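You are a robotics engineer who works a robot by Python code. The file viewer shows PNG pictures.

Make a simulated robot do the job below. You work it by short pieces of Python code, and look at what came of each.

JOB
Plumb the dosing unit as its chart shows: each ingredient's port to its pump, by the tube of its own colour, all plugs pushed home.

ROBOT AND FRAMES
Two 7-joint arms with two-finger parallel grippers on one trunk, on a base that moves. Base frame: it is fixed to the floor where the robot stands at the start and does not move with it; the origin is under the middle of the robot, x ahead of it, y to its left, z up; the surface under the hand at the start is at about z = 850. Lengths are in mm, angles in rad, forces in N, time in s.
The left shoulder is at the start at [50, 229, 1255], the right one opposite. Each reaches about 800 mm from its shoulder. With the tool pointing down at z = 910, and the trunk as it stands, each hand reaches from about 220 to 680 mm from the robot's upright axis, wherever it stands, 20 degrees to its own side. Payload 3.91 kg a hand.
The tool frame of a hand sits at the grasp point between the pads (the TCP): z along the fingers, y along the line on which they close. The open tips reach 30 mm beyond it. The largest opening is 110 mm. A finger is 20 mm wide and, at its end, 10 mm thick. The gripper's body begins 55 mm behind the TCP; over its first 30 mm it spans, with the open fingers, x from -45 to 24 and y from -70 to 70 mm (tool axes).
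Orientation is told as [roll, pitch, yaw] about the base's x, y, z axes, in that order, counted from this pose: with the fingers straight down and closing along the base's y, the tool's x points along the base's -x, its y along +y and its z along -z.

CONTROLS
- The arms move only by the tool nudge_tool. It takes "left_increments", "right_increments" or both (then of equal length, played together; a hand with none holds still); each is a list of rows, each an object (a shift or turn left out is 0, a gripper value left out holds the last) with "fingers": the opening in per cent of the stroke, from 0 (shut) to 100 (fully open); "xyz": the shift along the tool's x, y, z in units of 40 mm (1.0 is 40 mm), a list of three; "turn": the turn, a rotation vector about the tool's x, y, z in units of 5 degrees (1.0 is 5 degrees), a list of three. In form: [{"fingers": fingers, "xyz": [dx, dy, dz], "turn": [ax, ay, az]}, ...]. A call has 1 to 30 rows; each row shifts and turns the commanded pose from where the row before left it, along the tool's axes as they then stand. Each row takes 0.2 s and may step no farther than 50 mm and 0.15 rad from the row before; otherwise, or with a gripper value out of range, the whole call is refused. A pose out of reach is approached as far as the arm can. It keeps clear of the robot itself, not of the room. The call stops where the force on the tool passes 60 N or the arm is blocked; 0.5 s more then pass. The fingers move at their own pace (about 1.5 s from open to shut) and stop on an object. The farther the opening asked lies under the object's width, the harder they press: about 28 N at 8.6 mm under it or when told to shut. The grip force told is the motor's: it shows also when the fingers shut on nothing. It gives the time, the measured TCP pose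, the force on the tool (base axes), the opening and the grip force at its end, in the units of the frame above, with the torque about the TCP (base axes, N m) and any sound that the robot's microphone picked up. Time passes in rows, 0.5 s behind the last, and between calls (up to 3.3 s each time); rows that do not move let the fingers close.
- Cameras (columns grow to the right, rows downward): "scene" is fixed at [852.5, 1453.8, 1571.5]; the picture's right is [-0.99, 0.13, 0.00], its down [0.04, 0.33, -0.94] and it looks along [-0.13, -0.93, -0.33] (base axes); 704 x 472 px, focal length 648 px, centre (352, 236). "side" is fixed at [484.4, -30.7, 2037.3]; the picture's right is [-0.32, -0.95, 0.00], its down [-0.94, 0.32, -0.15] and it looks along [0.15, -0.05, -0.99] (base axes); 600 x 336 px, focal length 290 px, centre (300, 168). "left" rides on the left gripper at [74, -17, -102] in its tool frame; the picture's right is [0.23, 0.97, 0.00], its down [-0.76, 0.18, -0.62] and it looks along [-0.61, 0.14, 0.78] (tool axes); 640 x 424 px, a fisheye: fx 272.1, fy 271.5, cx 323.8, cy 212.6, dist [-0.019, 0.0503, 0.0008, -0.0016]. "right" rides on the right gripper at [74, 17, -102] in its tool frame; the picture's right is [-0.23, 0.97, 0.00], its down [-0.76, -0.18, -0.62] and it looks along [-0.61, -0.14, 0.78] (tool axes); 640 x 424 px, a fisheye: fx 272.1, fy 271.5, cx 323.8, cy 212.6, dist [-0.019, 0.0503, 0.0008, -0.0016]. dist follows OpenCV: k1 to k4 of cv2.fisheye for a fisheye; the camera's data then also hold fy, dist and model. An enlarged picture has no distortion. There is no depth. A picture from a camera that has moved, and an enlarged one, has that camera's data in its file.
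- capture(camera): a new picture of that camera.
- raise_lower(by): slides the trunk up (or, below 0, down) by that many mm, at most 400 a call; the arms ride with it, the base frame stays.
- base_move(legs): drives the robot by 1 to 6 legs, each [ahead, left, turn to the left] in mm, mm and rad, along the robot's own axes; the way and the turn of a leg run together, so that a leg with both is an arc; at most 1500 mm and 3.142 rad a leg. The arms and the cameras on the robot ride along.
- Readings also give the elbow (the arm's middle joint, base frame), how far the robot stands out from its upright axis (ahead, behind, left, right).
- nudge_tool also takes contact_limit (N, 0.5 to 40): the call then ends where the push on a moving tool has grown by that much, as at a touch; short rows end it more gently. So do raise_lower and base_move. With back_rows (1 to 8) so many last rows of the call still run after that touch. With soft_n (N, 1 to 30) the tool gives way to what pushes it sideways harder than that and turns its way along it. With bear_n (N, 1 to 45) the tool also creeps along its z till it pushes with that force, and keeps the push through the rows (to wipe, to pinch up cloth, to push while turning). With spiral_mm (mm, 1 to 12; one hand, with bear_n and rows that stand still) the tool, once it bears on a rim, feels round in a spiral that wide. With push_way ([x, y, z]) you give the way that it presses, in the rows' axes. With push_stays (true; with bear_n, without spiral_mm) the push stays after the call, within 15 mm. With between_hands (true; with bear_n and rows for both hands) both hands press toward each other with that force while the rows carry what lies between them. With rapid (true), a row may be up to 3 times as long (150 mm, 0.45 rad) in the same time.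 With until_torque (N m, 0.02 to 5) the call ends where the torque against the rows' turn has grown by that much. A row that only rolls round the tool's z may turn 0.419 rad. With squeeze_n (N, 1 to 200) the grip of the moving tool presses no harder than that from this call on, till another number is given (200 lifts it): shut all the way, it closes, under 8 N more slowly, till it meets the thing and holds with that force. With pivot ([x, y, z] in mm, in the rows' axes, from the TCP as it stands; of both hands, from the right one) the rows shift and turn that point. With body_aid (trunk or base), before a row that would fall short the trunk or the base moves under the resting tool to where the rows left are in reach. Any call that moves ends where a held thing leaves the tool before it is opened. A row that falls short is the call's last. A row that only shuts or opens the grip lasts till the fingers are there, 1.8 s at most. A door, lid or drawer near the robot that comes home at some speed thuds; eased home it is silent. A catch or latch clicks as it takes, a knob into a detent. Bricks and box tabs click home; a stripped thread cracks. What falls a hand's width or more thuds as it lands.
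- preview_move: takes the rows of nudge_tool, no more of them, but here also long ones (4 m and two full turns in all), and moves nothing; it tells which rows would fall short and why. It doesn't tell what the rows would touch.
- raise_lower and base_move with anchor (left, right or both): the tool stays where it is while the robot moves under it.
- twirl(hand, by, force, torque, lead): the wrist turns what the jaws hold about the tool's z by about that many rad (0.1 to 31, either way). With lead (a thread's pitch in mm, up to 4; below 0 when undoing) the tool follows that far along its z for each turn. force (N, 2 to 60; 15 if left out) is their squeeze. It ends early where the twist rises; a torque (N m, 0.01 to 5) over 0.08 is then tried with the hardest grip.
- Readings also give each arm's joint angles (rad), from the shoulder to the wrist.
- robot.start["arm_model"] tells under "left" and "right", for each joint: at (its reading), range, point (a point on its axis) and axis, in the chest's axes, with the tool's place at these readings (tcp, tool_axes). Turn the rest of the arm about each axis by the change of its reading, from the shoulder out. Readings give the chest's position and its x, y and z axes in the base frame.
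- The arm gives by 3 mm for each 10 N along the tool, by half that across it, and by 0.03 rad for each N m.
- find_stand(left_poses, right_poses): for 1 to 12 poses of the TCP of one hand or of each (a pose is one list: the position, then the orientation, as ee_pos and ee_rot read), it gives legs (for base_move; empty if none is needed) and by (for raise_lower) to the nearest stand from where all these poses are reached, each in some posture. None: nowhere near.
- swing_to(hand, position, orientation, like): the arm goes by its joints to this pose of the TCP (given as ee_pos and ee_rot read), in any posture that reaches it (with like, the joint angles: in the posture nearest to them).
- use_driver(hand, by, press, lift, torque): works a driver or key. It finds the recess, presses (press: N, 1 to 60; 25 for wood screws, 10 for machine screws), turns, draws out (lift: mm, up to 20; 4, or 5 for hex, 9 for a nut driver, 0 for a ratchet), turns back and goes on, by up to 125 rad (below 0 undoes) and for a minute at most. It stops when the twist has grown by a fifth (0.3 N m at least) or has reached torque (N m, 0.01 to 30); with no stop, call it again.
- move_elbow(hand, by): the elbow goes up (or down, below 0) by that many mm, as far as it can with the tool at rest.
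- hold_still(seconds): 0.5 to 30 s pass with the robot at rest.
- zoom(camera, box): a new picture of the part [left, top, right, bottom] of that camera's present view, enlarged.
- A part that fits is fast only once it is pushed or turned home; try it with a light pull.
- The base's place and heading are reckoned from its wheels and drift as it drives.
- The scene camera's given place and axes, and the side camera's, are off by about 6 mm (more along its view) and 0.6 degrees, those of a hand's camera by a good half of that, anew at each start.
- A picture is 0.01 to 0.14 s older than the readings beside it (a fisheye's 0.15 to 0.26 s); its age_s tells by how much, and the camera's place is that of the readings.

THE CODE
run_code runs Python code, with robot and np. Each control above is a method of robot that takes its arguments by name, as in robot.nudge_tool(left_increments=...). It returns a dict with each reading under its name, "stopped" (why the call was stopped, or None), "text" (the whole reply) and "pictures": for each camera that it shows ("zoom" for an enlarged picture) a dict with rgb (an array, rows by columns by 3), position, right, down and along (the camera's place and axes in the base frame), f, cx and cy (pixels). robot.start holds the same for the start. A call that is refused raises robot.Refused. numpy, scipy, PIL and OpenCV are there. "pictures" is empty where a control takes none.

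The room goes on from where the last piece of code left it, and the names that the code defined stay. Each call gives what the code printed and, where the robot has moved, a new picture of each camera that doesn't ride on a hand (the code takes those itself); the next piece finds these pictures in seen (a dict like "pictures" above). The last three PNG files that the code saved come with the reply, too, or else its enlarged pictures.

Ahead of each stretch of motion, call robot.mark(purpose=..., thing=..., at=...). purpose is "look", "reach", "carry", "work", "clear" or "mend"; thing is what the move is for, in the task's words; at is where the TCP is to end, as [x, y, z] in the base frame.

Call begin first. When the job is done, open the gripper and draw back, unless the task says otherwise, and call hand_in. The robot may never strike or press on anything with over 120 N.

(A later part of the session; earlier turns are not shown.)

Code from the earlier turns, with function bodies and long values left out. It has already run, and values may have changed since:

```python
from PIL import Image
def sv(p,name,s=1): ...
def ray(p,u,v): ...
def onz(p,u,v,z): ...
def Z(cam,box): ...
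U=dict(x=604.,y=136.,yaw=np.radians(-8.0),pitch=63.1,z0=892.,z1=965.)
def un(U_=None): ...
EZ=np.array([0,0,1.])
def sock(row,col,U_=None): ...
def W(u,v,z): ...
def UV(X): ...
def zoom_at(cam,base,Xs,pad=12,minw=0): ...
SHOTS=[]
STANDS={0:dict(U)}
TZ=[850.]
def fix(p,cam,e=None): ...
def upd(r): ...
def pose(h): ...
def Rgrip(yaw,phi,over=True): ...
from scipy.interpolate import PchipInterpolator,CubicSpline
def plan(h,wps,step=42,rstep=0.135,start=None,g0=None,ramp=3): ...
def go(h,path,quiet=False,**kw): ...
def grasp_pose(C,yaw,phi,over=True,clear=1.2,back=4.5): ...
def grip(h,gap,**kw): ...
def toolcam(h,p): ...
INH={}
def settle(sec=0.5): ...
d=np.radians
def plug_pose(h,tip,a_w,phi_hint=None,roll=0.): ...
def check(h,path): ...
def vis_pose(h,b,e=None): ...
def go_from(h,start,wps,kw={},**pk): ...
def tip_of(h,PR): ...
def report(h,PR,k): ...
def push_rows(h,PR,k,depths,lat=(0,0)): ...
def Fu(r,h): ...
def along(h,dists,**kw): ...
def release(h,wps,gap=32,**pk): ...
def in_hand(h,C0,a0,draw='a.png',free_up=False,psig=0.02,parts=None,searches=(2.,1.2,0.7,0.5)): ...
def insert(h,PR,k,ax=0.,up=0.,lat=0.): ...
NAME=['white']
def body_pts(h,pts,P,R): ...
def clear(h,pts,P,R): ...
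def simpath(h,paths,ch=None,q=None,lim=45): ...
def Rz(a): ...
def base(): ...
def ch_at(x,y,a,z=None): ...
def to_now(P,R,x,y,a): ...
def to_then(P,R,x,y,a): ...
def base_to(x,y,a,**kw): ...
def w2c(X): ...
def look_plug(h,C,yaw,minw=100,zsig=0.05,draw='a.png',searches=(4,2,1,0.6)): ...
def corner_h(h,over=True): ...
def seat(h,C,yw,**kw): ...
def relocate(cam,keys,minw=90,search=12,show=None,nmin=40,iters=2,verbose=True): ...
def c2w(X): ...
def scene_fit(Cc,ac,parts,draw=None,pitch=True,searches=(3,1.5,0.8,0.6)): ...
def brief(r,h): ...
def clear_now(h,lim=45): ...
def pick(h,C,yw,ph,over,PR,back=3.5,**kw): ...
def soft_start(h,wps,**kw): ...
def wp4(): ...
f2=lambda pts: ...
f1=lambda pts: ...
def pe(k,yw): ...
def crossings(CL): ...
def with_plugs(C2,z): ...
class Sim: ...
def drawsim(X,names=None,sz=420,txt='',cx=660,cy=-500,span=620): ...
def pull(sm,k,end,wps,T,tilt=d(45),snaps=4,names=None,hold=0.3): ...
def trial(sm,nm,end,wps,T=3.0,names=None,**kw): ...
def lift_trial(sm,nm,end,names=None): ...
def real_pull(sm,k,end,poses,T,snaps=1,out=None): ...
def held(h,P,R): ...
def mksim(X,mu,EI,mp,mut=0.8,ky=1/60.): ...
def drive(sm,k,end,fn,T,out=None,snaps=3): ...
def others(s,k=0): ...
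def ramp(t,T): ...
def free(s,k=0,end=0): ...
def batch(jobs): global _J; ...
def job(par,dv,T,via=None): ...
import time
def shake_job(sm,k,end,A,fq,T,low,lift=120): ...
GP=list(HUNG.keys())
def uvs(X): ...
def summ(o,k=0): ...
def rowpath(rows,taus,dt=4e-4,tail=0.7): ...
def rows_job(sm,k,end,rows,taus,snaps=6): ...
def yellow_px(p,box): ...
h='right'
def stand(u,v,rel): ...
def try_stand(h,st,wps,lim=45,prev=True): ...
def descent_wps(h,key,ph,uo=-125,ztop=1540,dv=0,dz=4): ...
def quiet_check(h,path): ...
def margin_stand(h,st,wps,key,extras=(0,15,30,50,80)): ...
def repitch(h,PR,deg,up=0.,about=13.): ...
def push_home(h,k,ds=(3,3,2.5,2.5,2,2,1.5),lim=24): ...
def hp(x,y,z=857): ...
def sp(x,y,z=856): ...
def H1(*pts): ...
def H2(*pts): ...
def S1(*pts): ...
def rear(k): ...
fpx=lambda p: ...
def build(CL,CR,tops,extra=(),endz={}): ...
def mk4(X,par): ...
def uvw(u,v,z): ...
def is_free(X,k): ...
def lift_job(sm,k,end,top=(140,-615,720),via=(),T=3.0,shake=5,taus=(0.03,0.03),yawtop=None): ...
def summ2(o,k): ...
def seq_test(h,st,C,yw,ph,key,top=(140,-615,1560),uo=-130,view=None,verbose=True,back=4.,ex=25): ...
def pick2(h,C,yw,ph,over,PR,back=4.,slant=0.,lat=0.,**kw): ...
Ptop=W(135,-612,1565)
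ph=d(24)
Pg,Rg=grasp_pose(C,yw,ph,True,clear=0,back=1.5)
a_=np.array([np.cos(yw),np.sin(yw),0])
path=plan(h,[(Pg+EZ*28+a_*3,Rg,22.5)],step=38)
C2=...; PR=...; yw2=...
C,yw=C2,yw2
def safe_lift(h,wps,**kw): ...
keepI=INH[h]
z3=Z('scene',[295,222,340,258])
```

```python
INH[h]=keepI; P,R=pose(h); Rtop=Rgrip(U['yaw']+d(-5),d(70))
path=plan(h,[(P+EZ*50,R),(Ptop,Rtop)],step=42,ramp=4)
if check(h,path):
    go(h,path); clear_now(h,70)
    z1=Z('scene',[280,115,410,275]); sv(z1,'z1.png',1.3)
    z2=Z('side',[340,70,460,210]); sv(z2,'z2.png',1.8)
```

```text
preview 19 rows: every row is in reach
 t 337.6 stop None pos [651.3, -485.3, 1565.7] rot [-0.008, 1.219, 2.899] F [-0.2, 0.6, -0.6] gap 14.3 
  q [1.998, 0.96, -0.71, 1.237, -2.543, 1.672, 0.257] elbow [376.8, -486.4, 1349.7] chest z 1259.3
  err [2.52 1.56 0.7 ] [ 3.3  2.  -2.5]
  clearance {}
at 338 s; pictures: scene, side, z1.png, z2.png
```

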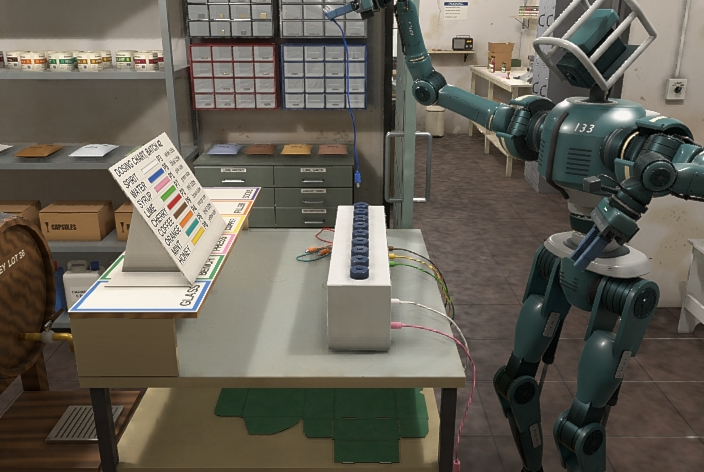

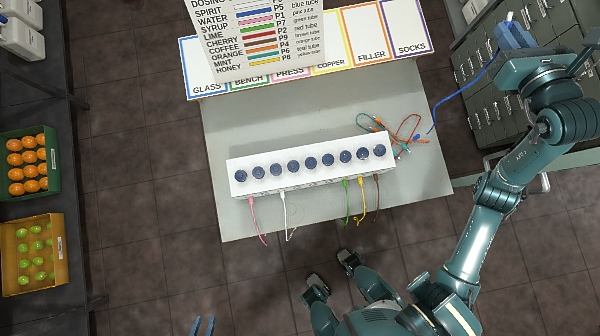

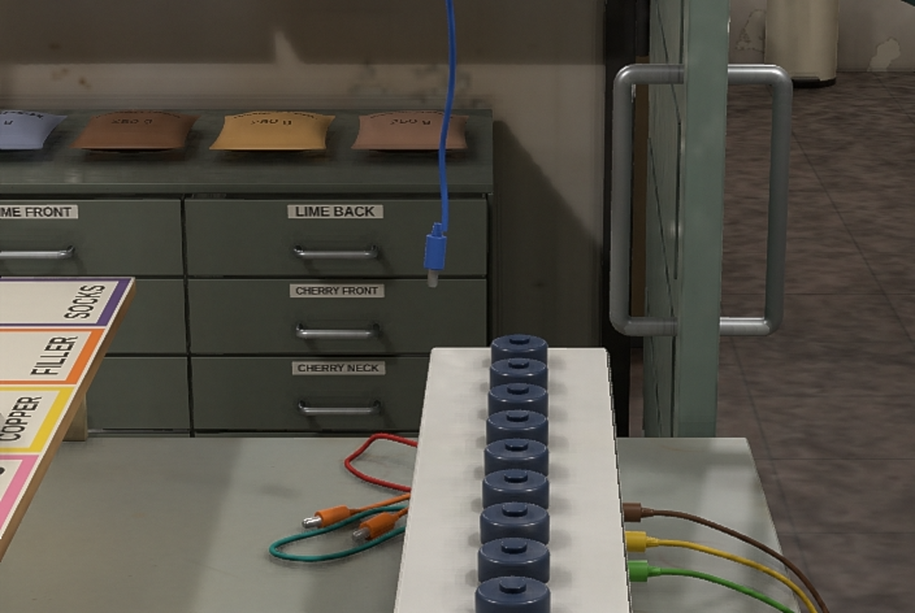

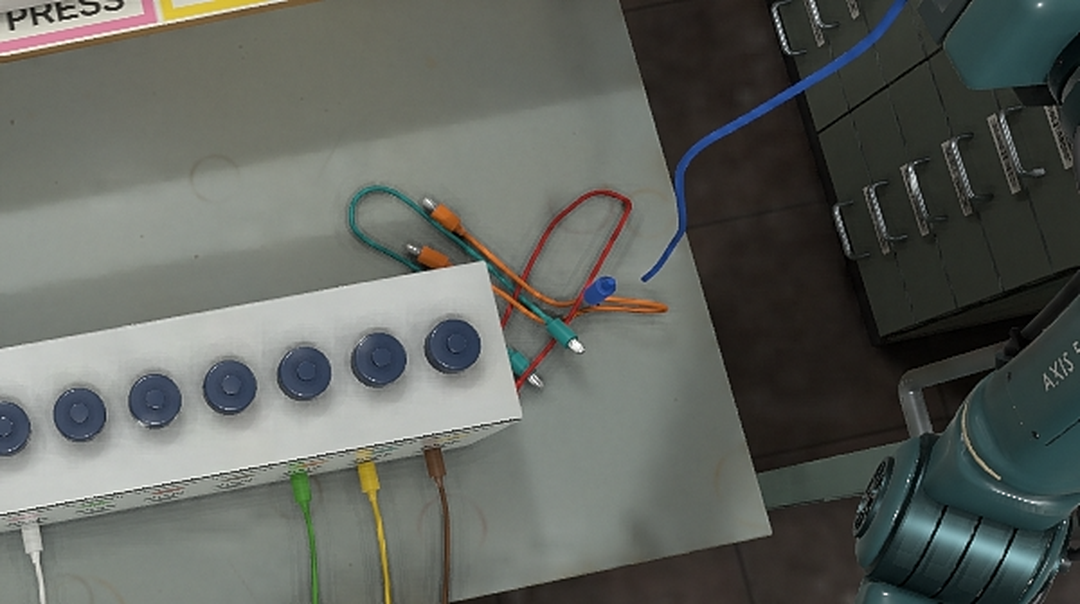

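```python
key=(0,5); NAME[0]='blue'
repitch(h,(Pg,Rg),3.0)
wps=descent_wps(h,key,d(24),uo=-135,ztop=1545); wps=[(W(-40,-450,1568),Rgrip(U['yaw'],d(72)))]+wps
path=plan(h,wps,step=36,ramp=5); simpath(h,[('desc',path)],lim=50)
robot.mark(purpose='carry',thing='blue tube to pump P5',at=[float(v) for v in wps[-1][0]])
n,t=un()
if check(h,path+[plug_pose(h,sock(*key)+n*17-EZ*10,n)+(None,)]):
    go(h,path); settle(); si,b=relocate(h,[(0,5),(0,4),(0,6),(1,5),(1,4),(1,6),(1,3)],show='a.png'); PR=vis_pose(h,b,SHOTS[si]['e']); report(h,PR,key); sv(b,'b.png',1.5)
```

```text
INH (array([-0.85, -0.06, 27.12]), array([ 0.93, -0.  ,  0.36]))
desc 35 maxerr 0.1 end q [ 1.34  0.61 -1.82  1.88 -2.25  1.38  1.92] margin [0.22 0.76 0.65 0.31 0.5  0.1  0.87] end elbow [ 435. -376. 1192.] 
    near: {'finger-table': 39, 'cam-unit': 40}
preview 36 rows: every row is in reach
 t 346.1 stop None pos [488.8, -106.0, 917.9] rot [0.002, 0.373, 2.992] F [0.9, -0.3, 0.0] gap 14.3 
  q [1.627, 0.496, -2.201, 1.899, -2.117, 1.145, 2.101] elbow [449.4, -341.5, 1265.4] chest z 1260.2
  err [-2.26 -5.41 -3.55] [-2.3 -3.  -2.4]
right (0, 5) [-0.1 -0. ] n72; (0, 4) [ 0.2 -0.6] n72; (0, 6) [-0.5 -1.2] n70; (1, 4) [ 2.2 -2.6] n72; (1, 3) [ 3.5 -2.7] n36 REJ
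  U x,y,yaw 603.0 140.2 -0.1445 z0 891.8 e [-0.03  0.12 -0.41 -0.69  0.05  0.08]
tip-socket (in,left,up) [-41.09  -5.79   1.86] axis yaw,pitch deg [-0.19  0.14]
at 347 s; pictures: scene, side, a.png, b.png
```

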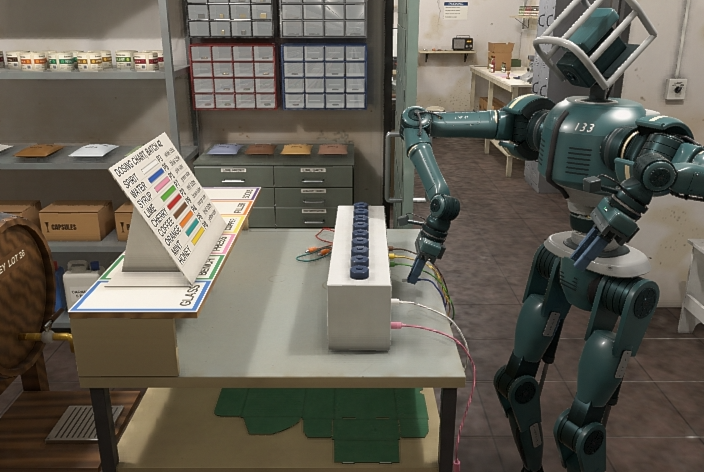

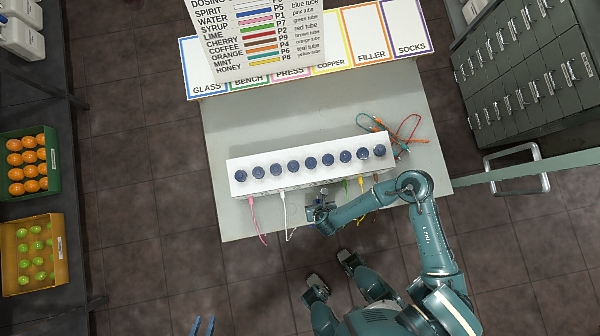

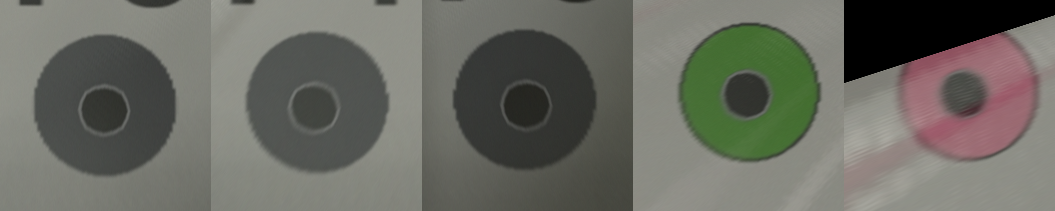

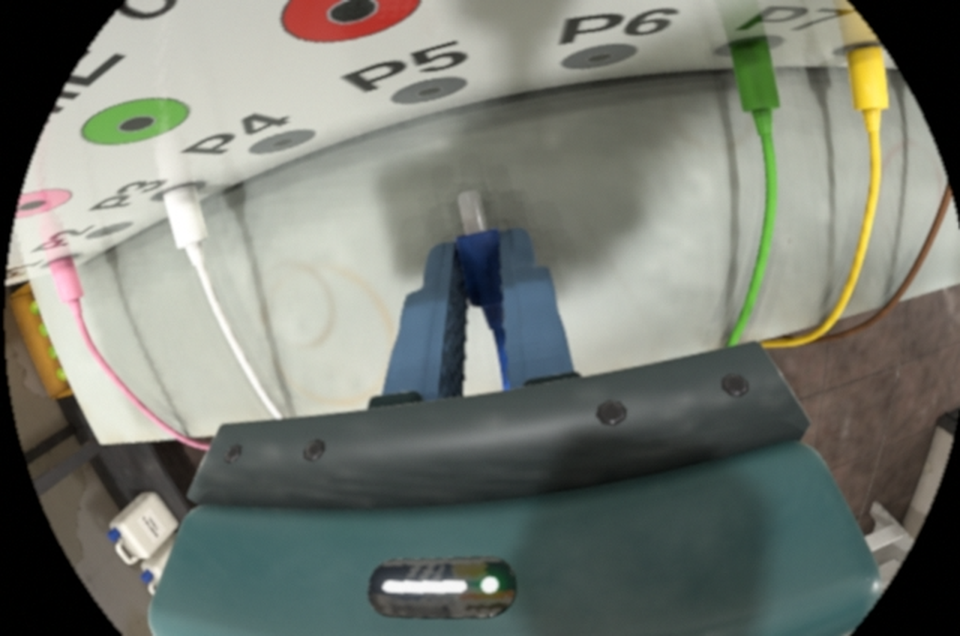

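```python
si,b=relocate(h,[(0,5),(0,4),(0,6),(1,5),(1,4)],iters=3); PR=vis_pose(h,b,SHOTS[si]['e']); report(h,PR,key); report(h,pose(h),key)
tp,aw=tip_of(h,PR)
x=scene_fit(tp-28*aw,aw,('pin','front'),draw='a.png',pitch=True)
```

```text
right (0, 5) [0.  0.1] n72; (0, 4) [-0.  0.] n71; (0, 6) [ 0.  -0.1] n70; (1, 4) [-0. -0.] n72
  U x,y,yaw 602.8 139.6 -0.1441 z0 891.9 e [-0.4  -0.18  0.89 -0.12 -0.25 -0.01]
tip-socket (in,left,up) [-40.55  -5.69   1.84] axis yaw,pitch deg [-0.11  0.13]
tip-socket (in,left,up) [-40.79  -6.86   0.97] axis yaw,pitch deg [-0.21  0.19]
scene fit up,axial [-0.42 -1.34] pitch deg -2.8 11 16
at 351 s; pictures: a.png
```

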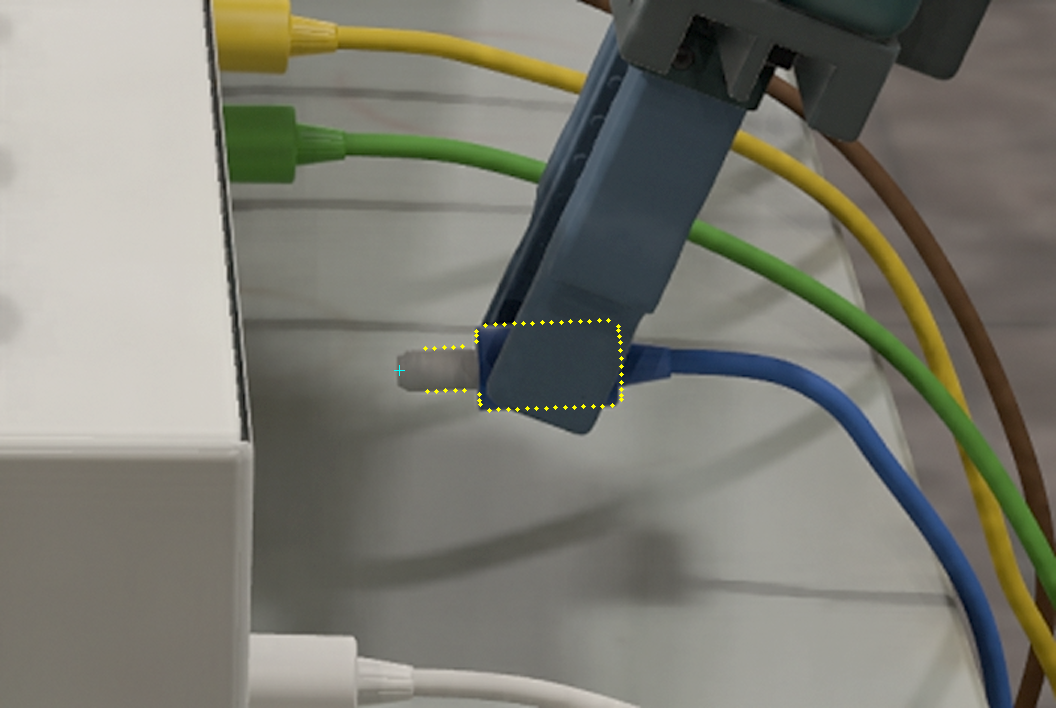

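```python
repitch(h,PR,-2.8,up=0.8,about=20.); report(h,PR,key)
def close_in(h,PR,key,keys,dist=7.,step=14,draw='a.png',parts=('pin','front')):
    n,t=un(); Pe,Re=plug_pose(h,sock(*key)-dist*n,n)
    go_from(h,PR,[(Pe,Re)],step=step,ramp=2); settle()
    si,b=relocate(h,keys,iters=3); PR=vis_pose(h,b,SHOTS[si]['e']); report(h,PR,key); report(h,pose(h),key); clear_now(h,30)
    tp,aw=tip_of(h,PR)
    try: x=scene_fit(tp-28*aw,aw,parts,draw=draw,pitch=False)
    except Exception as e: print('scene fit',e)
    z=zoom_at(h,fix(b,h),sock(*key)-10*n,minw=130); sv(z,'b.png',1.2); return PR
PR=close_in(h,PR,key,[(0,5),(0,4),(0,6),(1,5),(1,4)])
```

```text
INH (array([-0.18, -0.06, 25.47]), array([ 0.91, -0.  ,  0.41]))
tip-socket (in,left,up) [-40.56  -5.69   2.25] axis yaw,pitch deg [-0.11 -2.67]
 t 351.7 stop None pos [523.0, -102.1, 916.2] rot [0.001, 0.413, 2.996] F [-0.5, 0.1, -0.4] gap 14.3 
  q [1.613, 0.483, -2.197, 1.794, -2.128, 1.119, 2.037] elbow [447.2, -339.5, 1260.5] chest z 1260.2
right (0, 5) [0.  0.3] n67; (0, 4) [ 0.2 -0.4] n69; (0, 6) [-0.  0.] n69; (1, 5) [0. 0.] n72; (1, 4) [ 0.  -0.1] n67
  U x,y,yaw 603.1 139.4 -0.1445 z0 891.9 e [-0.22  0.33  0.36 -0.19  0.19 -0.32]
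tip-socket (in,left,up) [-6.69  1.17  0.25] axis yaw,pitch deg [-0.12 -0.24]
tip-socket (in,left,up) [-6.26  1.68  0.76] axis yaw,pitch deg [-0.06 -0.32]
  clearance {'cam-unit': 22, 'finger-unit': 23}
scene fit up,axial [-1.1  -1.51] pitch deg 0.0 13 16
at 353 s; pictures: scene, side, a.png, b.png
```

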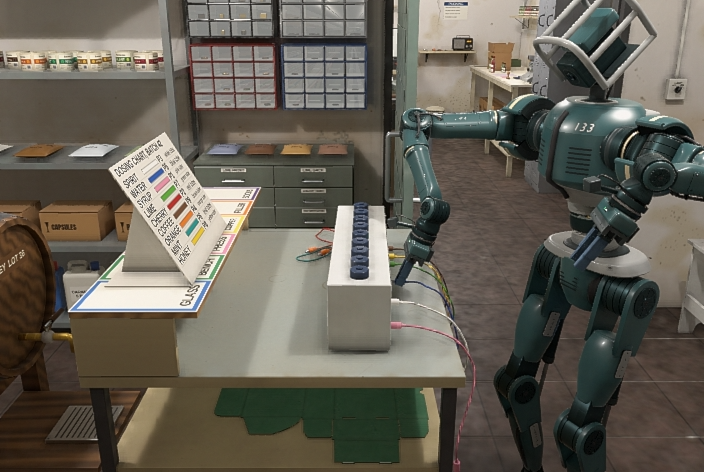

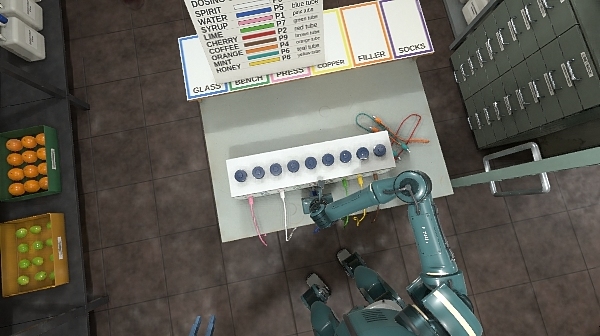

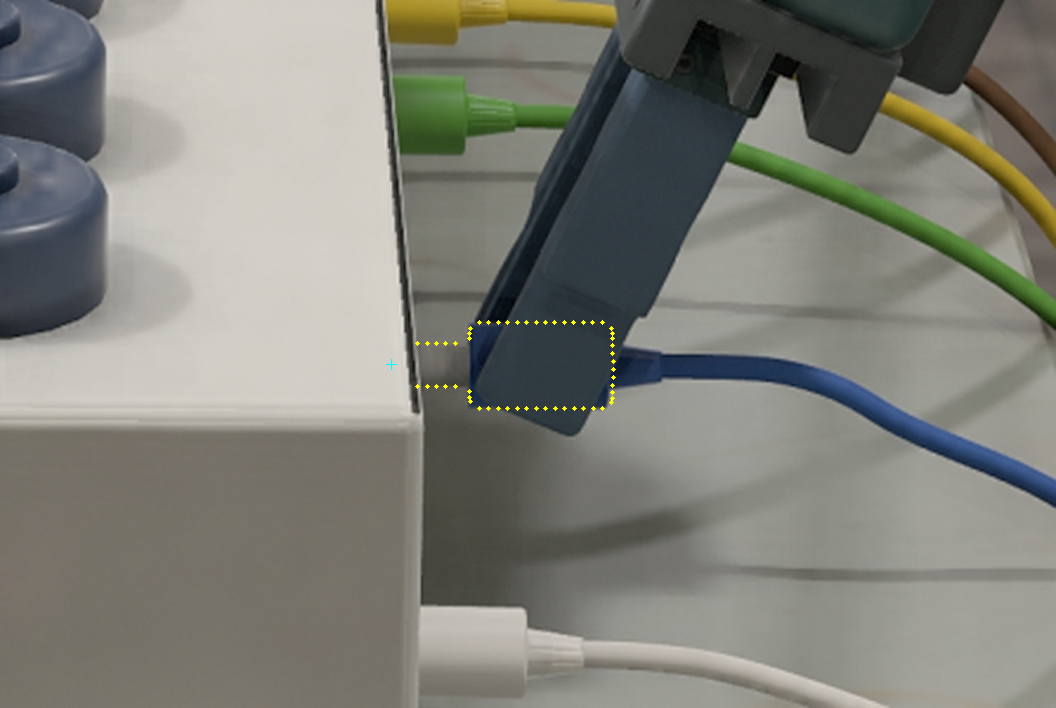

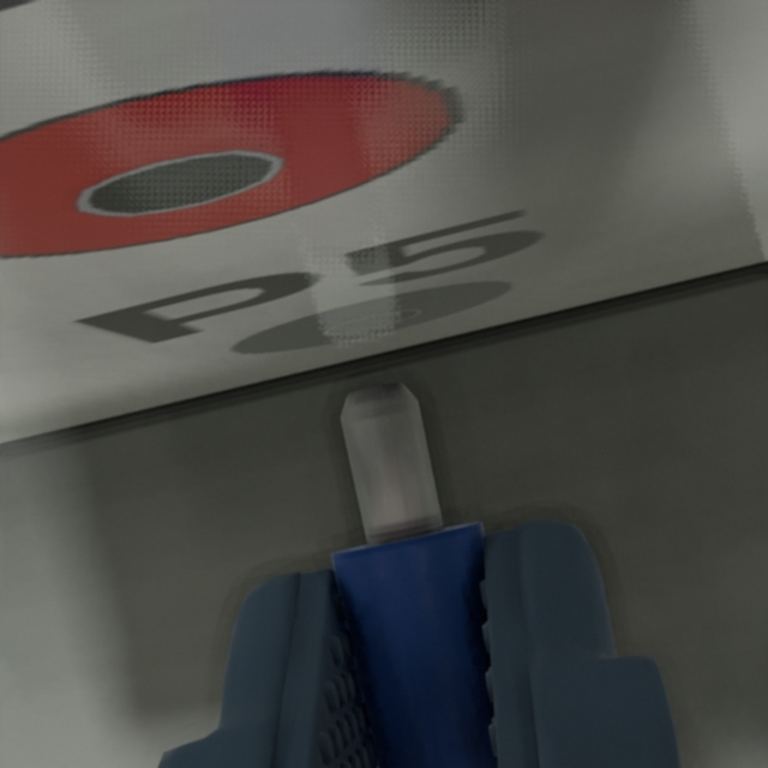

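```python
def insert2(h,PR,k,ax=0.,up=0.,lat=0.):
    n,t=un(); tp,_=tip_of(h,PR); d0=(tp-sock(*k))@n+ax
    robot.mark(purpose='work',thing=NAME[0]+' plug into '+('port %d'%k[1] if k[0] else 'pump P%d'%k[1]),at=[float(v) for v in plug_pose(h,sock(*k)+n*15,n)[0]])
    ds=list(np.arange(min(d0+1.5,-2.5),-2.4,4.))+[-1.5,1.5,4.5,7.5]; P0=pose(h)[0]
    r=upd(robot.nudge_tool(**{h+'_increments':push_rows(h,PR,k,[x-ax for x in ds],lat=(lat,up))},contact_limit=6)); dep=d0+(pose(h)[0]-P0)@n
    print('feel: stop',bool(r['stopped']),'F',Fu(r,h),'depth %.1f'%dep); report(h,pose(h),k)
    if r['stopped'] and dep<4.5: return False
    return push_home(h,k,ds=(3,3,2.5,2.5,2,2,1.5) if dep<6.5 else (3,3,2.5,2.5,2,1.5))
ok=insert2(h,PR,key,lat=0.3); print(ok); clear_now(h,25)
z=Z('scene',[375,260,425,300]); sv(z,'a.png',1.2)
z2=Z('side',[345,95,440,190]); sv(z2,'z2.png',2.2); zf=fix(z2,'side')
z3=Z('scene',[285,215,345,275]); sv(z3,'z3.png',1.4)
```

```text
feel: stop True F [ 1.04 -2.98 -0.7 ] depth 2.1
tip-socket (in,left,up) [ 2.77  0.28 -0.5 ] axis yaw,pitch deg [0.24 0.2 ]
False
  clearance {'finger-unit': 14, 'cam-unit': 18}
at 355 s; pictures: scene, side, a.png, z2.png, z3.png
```

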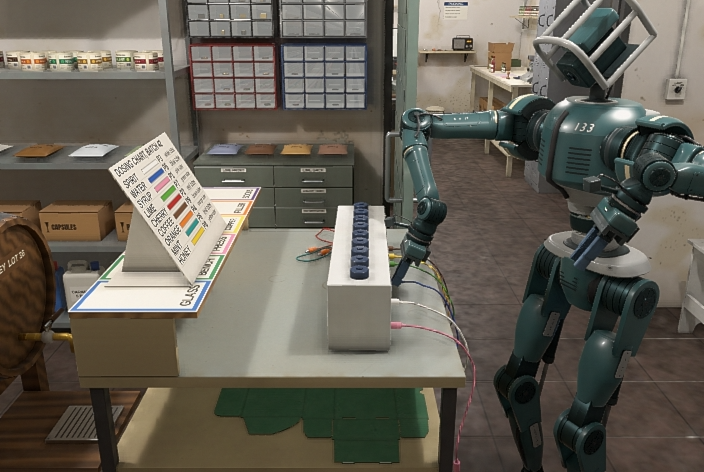

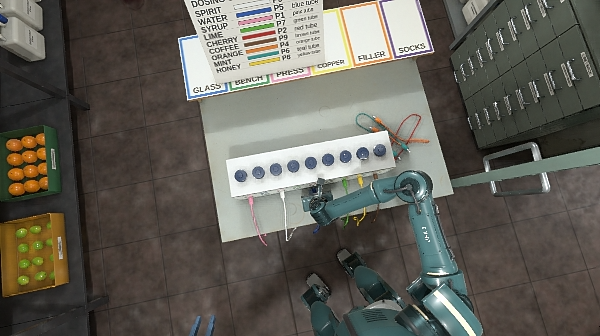

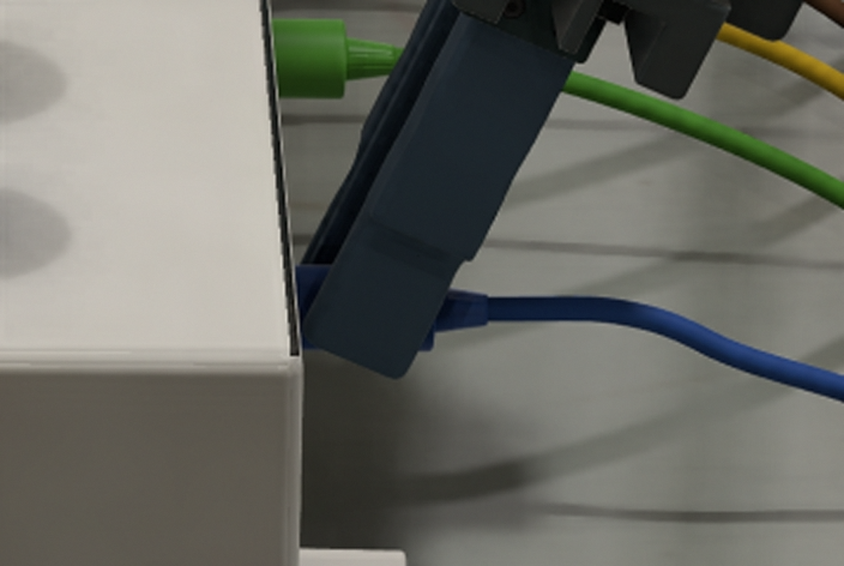

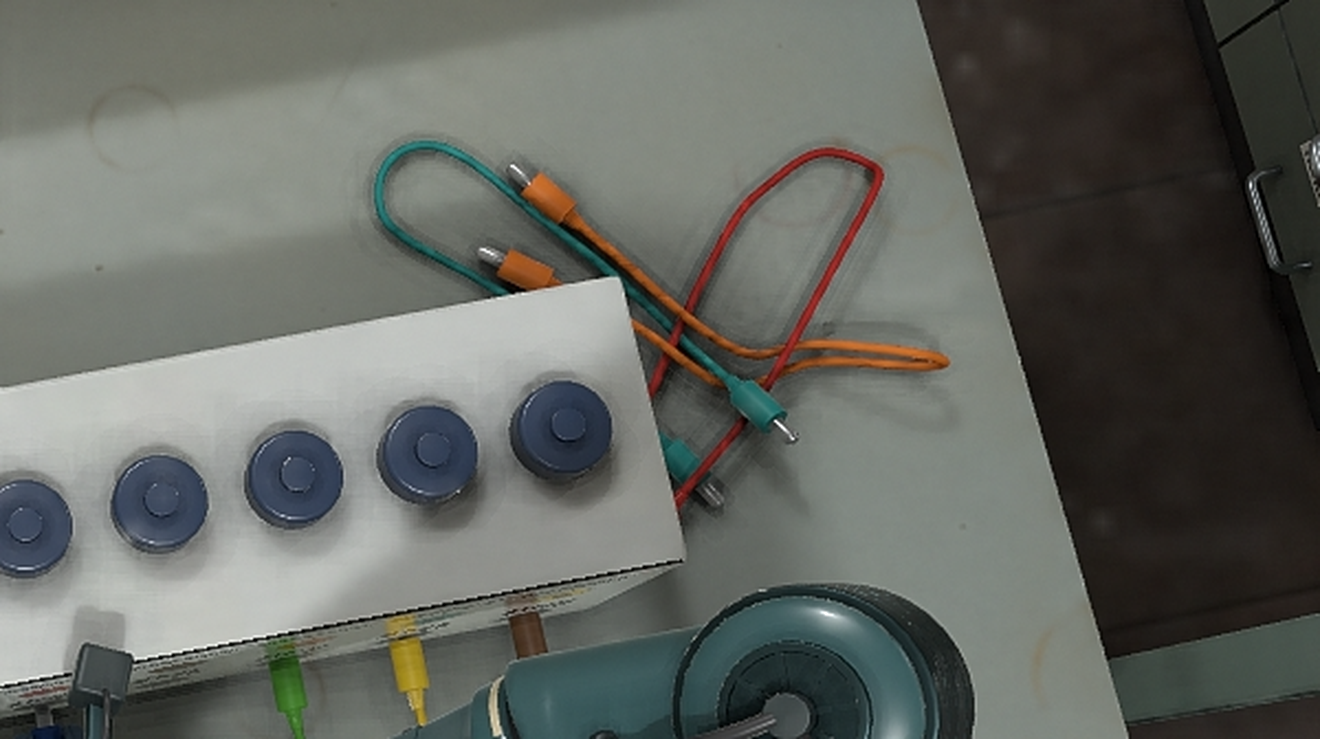

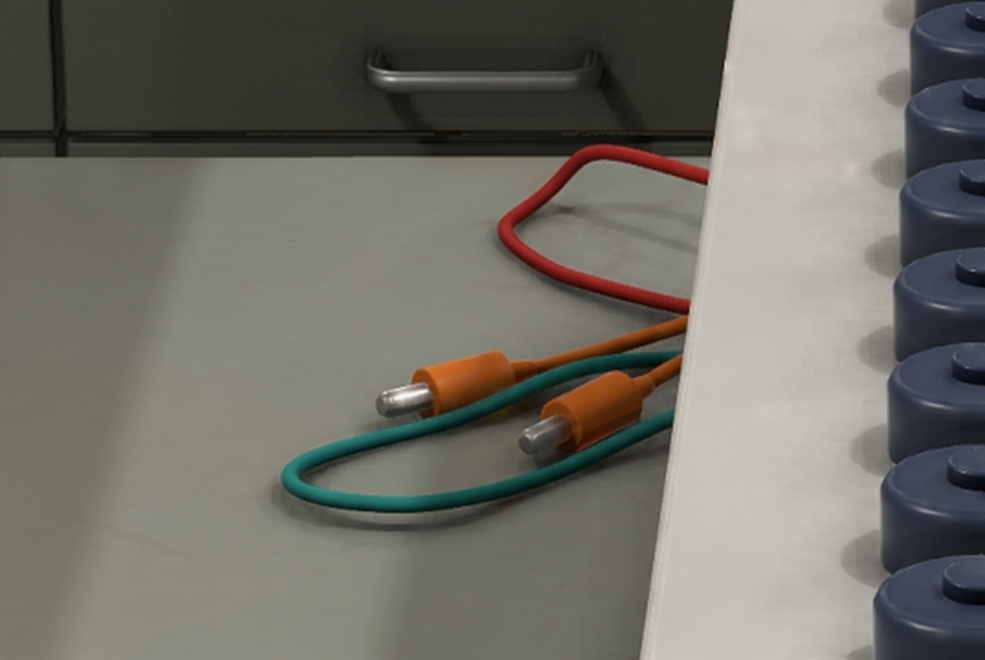

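```python
def push_home(h,k,ds=(3,3,2.5,2.5,2,2,1.5),lim=24,side=(0,0)):
    P,R=pose(h); n,t=un(); rows=[dict(xyz=[float(x) for x in R.T@(n*dd+(t*side[0]+EZ*side[1])*(i==0))/40]) for i,dd in enumerate(ds)]
    r=upd(robot.nudge_tool(**{h+'_increments':rows},contact_limit=lim)); brief(r,h); print('  F(in,left,up)',Fu(r,h)); report(h,pose(h),k)
    if 'snap' not in r['text']: print('NO SNAP'); return False
    f=-Fu(r,h)[0]; back=0.5*f+3
    r=along(h,[-back/3]*3+[0]); report(h,pose(h),k); return True
ok=push_home(h,key,ds=(2.5,3,3,3,2.5,2.5,2,1.5),side=(-0.6,0)); print(ok)
z=Z('scene',[375,260,425,300]); sv(z,'a.png',1.2)
```

```text
t 356.4 stop None pos [544.3, -107.1, 916.5] rot [0.003, 0.408, 3.005] F [-12.8, 0.0, 0.7] gap 14.3 
  q [1.609, 0.501, -2.189, 1.728, -2.098, 1.08, 1.944] elbow [448.4, -341.7, 1260.5] chest z 1261.4
  > heard: snap
  F(in,left,up) [-12.67  -1.84   0.7 ]
tip-socket (in,left,up) [15.26  0.52  0.87] axis yaw,pitch deg [ 0.53 -0.6 ]
 t 357.2 stop None pos [543.9, -107.1, 916.0] rot [0.002, 0.426, 2.999] F [2.3, -0.3, 1.8] gap 14.3 
  q [1.606, 0.501, -2.19, 1.742, -2.126, 1.093, 1.972] elbow [449.5, -342.2, 1260.4] chest z 1260.8
  F(in,left,up) [2.32 0.03 1.8 ] T [-0.01, -0.03, -0.02]
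tip-socket (in,left,up) [15.29  0.27  1.05] axis yaw,pitch deg [0.21 0.43]
True
at 357 s; pictures: scene, side, a.png
```

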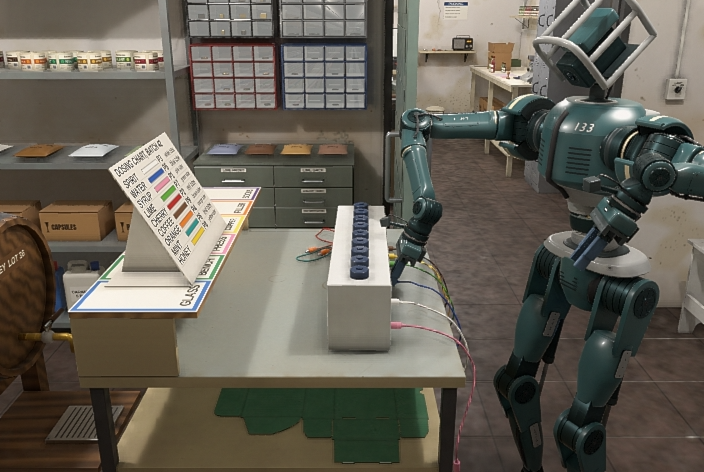

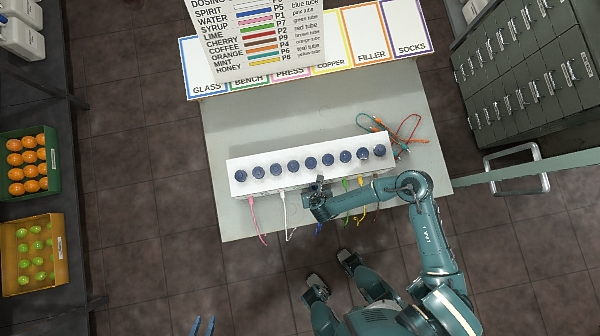

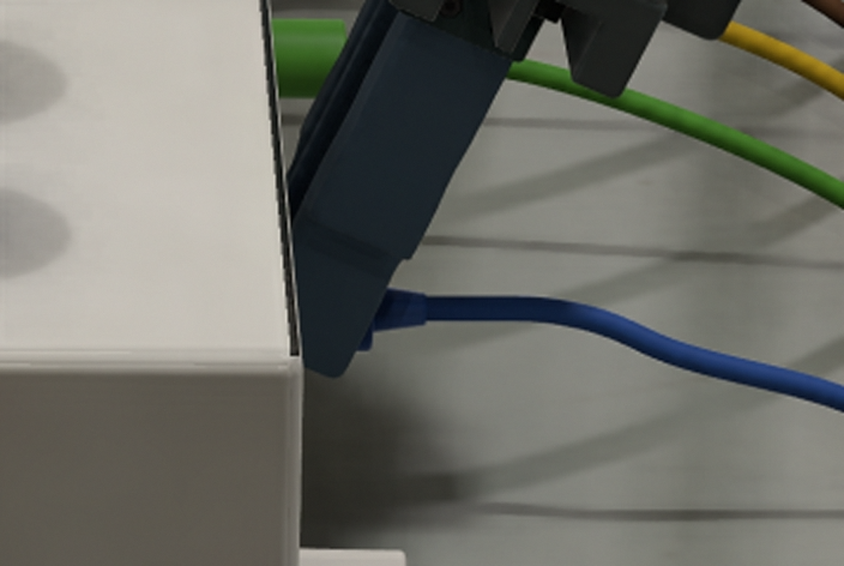

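```python
P,R=pose(h); Pv,Rv=W(-10,-615,1110),Rgrip(U['yaw']+d(5),d(36))
path=release(h,[(W(-55,-275,1010),R,32),(W(-45,-430,1095),Rgrip(U['yaw']+d(3),d(30)),32),(Pv,Rv,32)]); simpath(h,[('rel',path)],lim=60)
robot.mark(purpose='clear',thing='blue plug in pump P5',at=[float(v) for v in Pv])
if check(h,path):
    go(h,path); settle()
    bH=robot.capture(camera=h)['pictures'][h]; sv(bH,'a.png',1.5)
    zH=zoom_at(h,fix(bH,h),np.array([W(u,v,865) for u in(0,230) for v in(-530,-780)]),pad=2); sv(zH,'b.png',1.7)
    z2=Z('side',[345,95,440,190]); sv(z2,'z2.png',2.2); zf=fix(z2,'side')
```

```text
rel 16 maxerr 0.0 end q [ 1.25  2.   -1.34  2.26 -1.96  0.97  0.83] margin [1.31 0.57 0.57 0.11 0.6  0.48 1.12] end elbow [ 136. -614. 1300.] 
    near: {'finger-unit': 0, 'cam-unit': 19, 'cam-caps': 22, 'body-unit': 24, 'wrist-unit': 27, 'finger-table': 34}
preview 16 rows: every row is in reach
 t 361.2 stop None pos [502.5, -467.7, 1106.8] rot [-0.001, 0.622, 3.085] F [0.0, -0.1, -0.6] gap 32.7 
  q [2.11, 2.019, -1.934, 2.264, -2.04, 1.314, 0.663] elbow [142.8, -611.9, 1192.3] chest z 1258.5
  err [-2.14  0.04 -3.2 ] [1.2 6.3 1.2]
at 362 s; pictures: scene, side, a.png, b.png, z2.png
```

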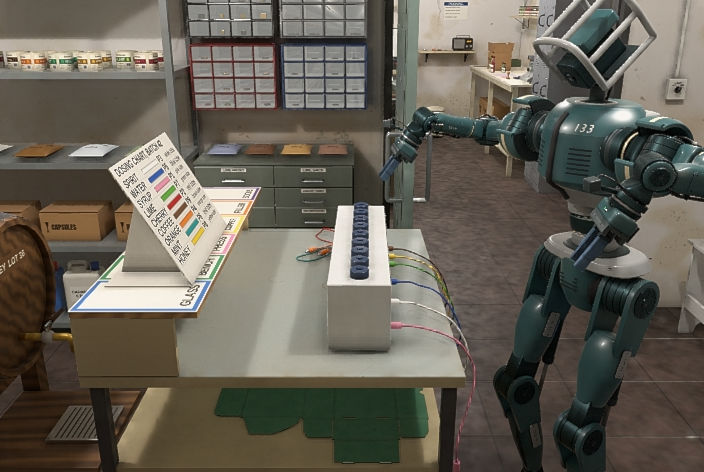

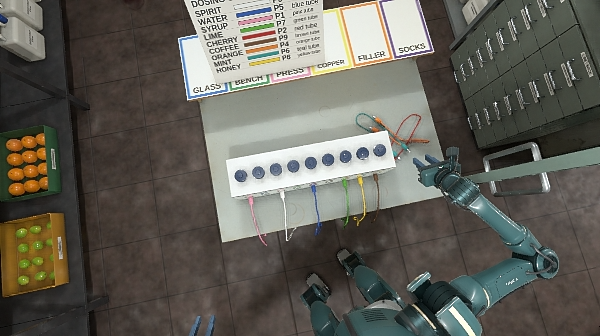

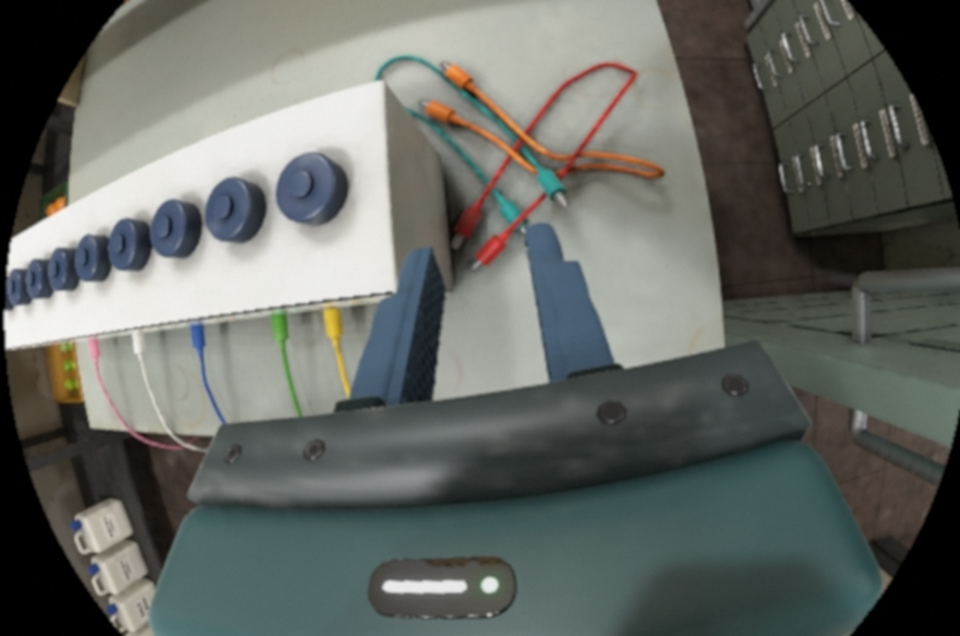

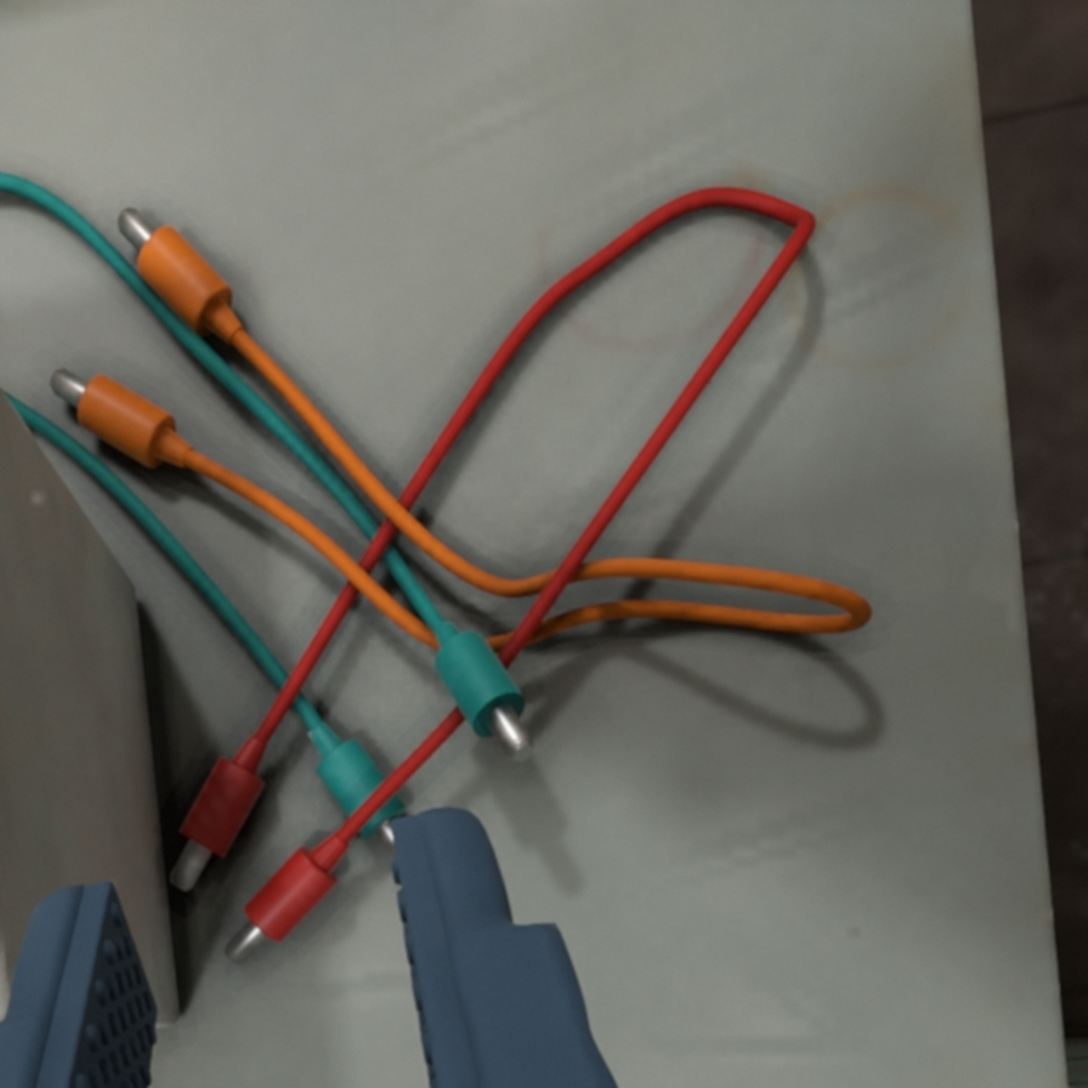

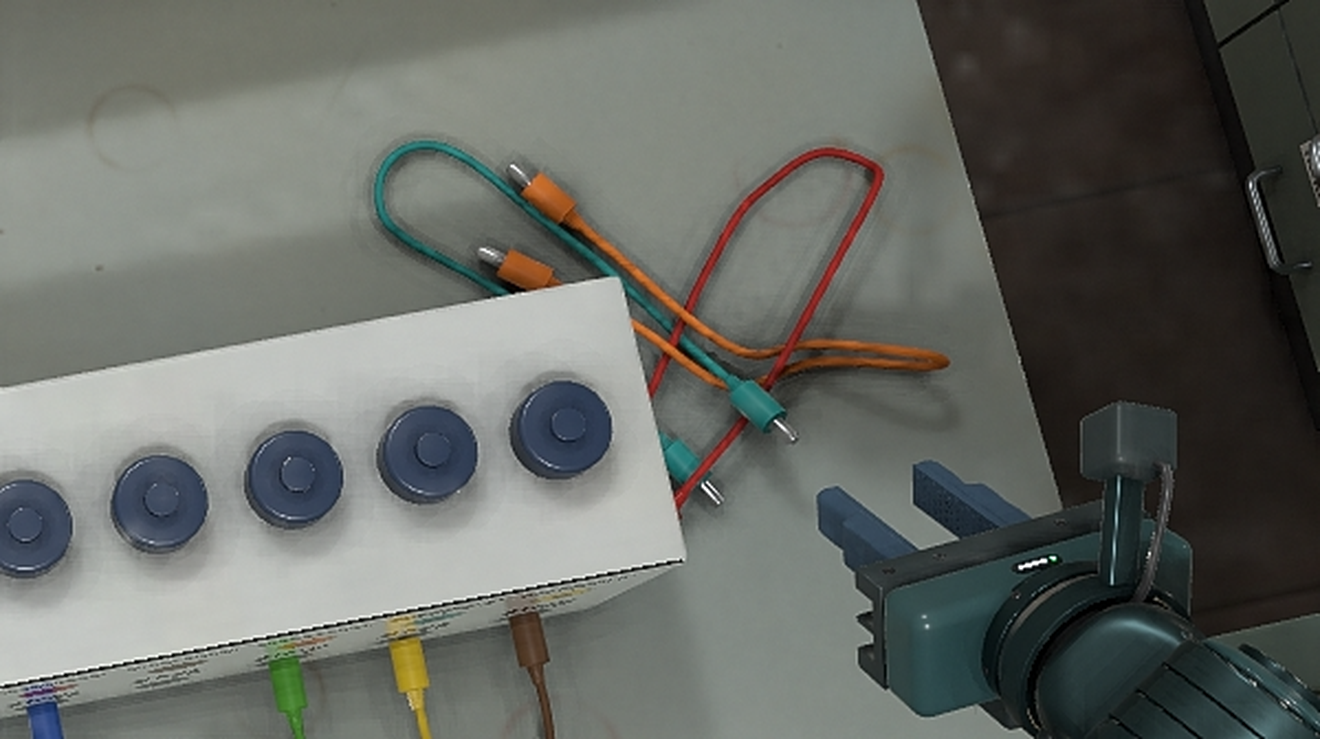

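```python
zHf=fix(zH,h); zHw=dict(zHf); zHw['position']=c2w(zHf['position']); Mw=Rz(STANDS[0]['yaw']-U['yaw'])
for k_ in('right','down','along'): zHw[k_]=Mw@np.array(zHf[k_])
def tri2(a,b):
    A=[];B=[]
    for p,(u,v) in((zHw,(a[0]/1.7,a[1]/1.7)),(zf,(b[0]/2.2,b[1]/2.2))):
        dd=np.array(ray(p,u,v)); dd=dd[-1] if dd.ndim>1 else dd; dd=dd/np.linalg.norm(dd); M=np.eye(3)-np.outer(dd,dd); A.append(M); B.append(M@np.array(p['position']))
    X=np.linalg.lstsq(np.vstack(A),np.concatenate(B),rcond=None)[0]; return X,np.linalg.norm(np.vstack(A)@X-np.concatenate(B))
for nm,a,b in [('Oa c',(185,282),(548,198)),('Oa tip',(126,216),(513,168)),('Ob c',(126,422),(526,271)),('Ob tip',(58,379),(482,254)),('Ta c',(479,684),(757,405)),('Ta tip',(520,750),(795,439)),('Ta rel',(443,632),(727,378)),('Tb c',(362,788),(686,463)),('Obight',(866,610),(945,362)),('Rcorner',(810,220),(879,173))]:
    X,e=tri2(a,b); print(nm,UV(w2c(X)).round(1),round(e,1))
```

```text
Oa c [ 221.7 -578.9  860.5] 0.2
Oa tip [ 241.4 -563.3  863.7] 0.9
Ob c [ 183.1 -557.   863.2] 0.2
Ob tip [ 198.2 -536.7  862.5] 1.7
Ta c [  84.9 -653.1  884.7] 0.1
Ta tip [  61.4 -661.   902.5] 0.5
Ta rel [ 103.6 -645.   874.8] 0.0
Tb c [  64.7 -617.1  863.4] 0.3
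Obight [  88.9 -754.6  887.8] 0.7
Rcorner [ 199.1 -753.2  872.9] 0.5
at 362 s; pictures: none, as the robot has not moved
```

```python
def Hz(*pts): return [onz(zHw,x/1.7,y/1.7,850+z_)-EZ*850 for x,y,z_ in pts]
def Sz(*pts): return [onz(zf,x/2.2,y/2.2,850+z_)-EZ*850 for x,y,z_ in pts]
RAW={'T':Hz((457,650,27),(443,632,22),(410,580,12),(385,545,3.5),(340,490,3),(250,400,5),(175,320,6),(110,255,4),(50,205,3))+Sz((430,146,3),(395,155,3),(379,190,3),(392,228,3),(430,252,3),(470,275,3))+Hz((60,440,3),(130,500,3),(220,605,3),(290,690,4),(318,728,7),(338,755,8)),
 'R':Hz((240,768,8),(258,740,8.5),(290,690,10),(350,590,8.5),(385,535,9.5),(410,495,8.5),(470,400,4),(545,303,3),(620,250,3),(690,203,5),(750,197,12),(805,218,20),(790,255,22),(700,385,20),(620,495,18),(570,568,16),(520,640,15),(470,700,15),(420,755,17),(370,810,20),(340,842,18),(318,865,16)),
 'O':Hz((213,315,8),(240,340,9),(300,405,12),(360,470,15),(400,518,15.5),(460,568,9),(515,587,6),(570,575,9),(640,567,16),(730,577,28),(820,592,42),(862,610,35),(830,624,18),(740,617,6),(630,608,3),(570,620,3),(520,640,6),(470,648,8),(430,635,11),(360,577,15),(310,530,15),(240,485,13),(190,460,12),(160,443,11))}
def chain(pts):
    A_=np.array(pts); ss=np.r_[0,np.cumsum(np.linalg.norm(np.diff(A_,axis=0),axis=1))]; B_=PchipInterpolator(ss,A_)(np.linspace(0,ss[-1],600))
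    s2=np.r_[0,np.cumsum(np.linalg.norm(np.diff(B_,axis=0),axis=1))]; X=np.stack([np.interp(np.linspace(0,s2[-1],35),s2,B_[:,i]) for i in range(3)],1); print(round(s2[-1]),end=' ')
    e0=X[0]-X[1]; e0/=np.linalg.norm(e0); e1=X[-1]-X[-2]; e1/=np.linalg.norm(e1)
    return np.vstack([X[0]+e0*37,X[0]+e0*20,X[0]+e0*6.5,X,X[-1]+e1*6.5,X[-1]+e1*20,X[-1]+e1*37])
X3=np.array([chain(RAW[k]) for k in RAW]); NAMES=list(RAW)
def mk3(X,par):
    s_=mksim(X,*par); s_.k0=s_.curv(s_.X)[0]*1.0; s_.k0[...,2]*=0.5; s_.k0[:,[0,-1]]=0; s_.run(0.4); return s_
S3={p:mk3(X3,p) for p in GP}
Image.fromarray(np.hstack([drawsim(S3[p].X,sz=400,cx=620,cy=-490,span=420) for p in GP])).save('a.png')
t0=time.time(); R3={}
for k,end in [(2,0),(0,0),(1,1)]:
    R3[k,end]=batch([lift_job(S3[p],k,end,top=(150,-640,720),yawtop=0 if k==2 else None) for p in GP]); print(NAMES[k],end,[summ2(o,k) for o in R3[k,end]],int(time.time()-t0))
im=np.vstack([np.hstack([drawsim(R3[ke][j][-1],sz=300) for j in range(4)]) for ke in R3]); Image.fromarray(im).save('b.png')
```

```text
473 469 474 O 0 ['FREE  u4..264 v-702..-489', 'shook u22..286 v-667..-534', 'FREE  u9..261 v-709..-490', 'FREE  u8..257 v-731..-492'] 21
T 0 ['FREE  u-15..322 v-722..-555', 'FREE  u-18..312 v-704..-578', 'shook u19..318 v-814..-575', 'FREE  u22..301 v-750..-517'] 54
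R 1 ['FREE  u46..258 v-759..-484', 'FREE  u42..258 v-757..-485', 'FREE  u45..260 v-753..-487', 'FREE  u45..255 v-770..-484'] 74
at 362 s; pictures: a.png, b.png
```

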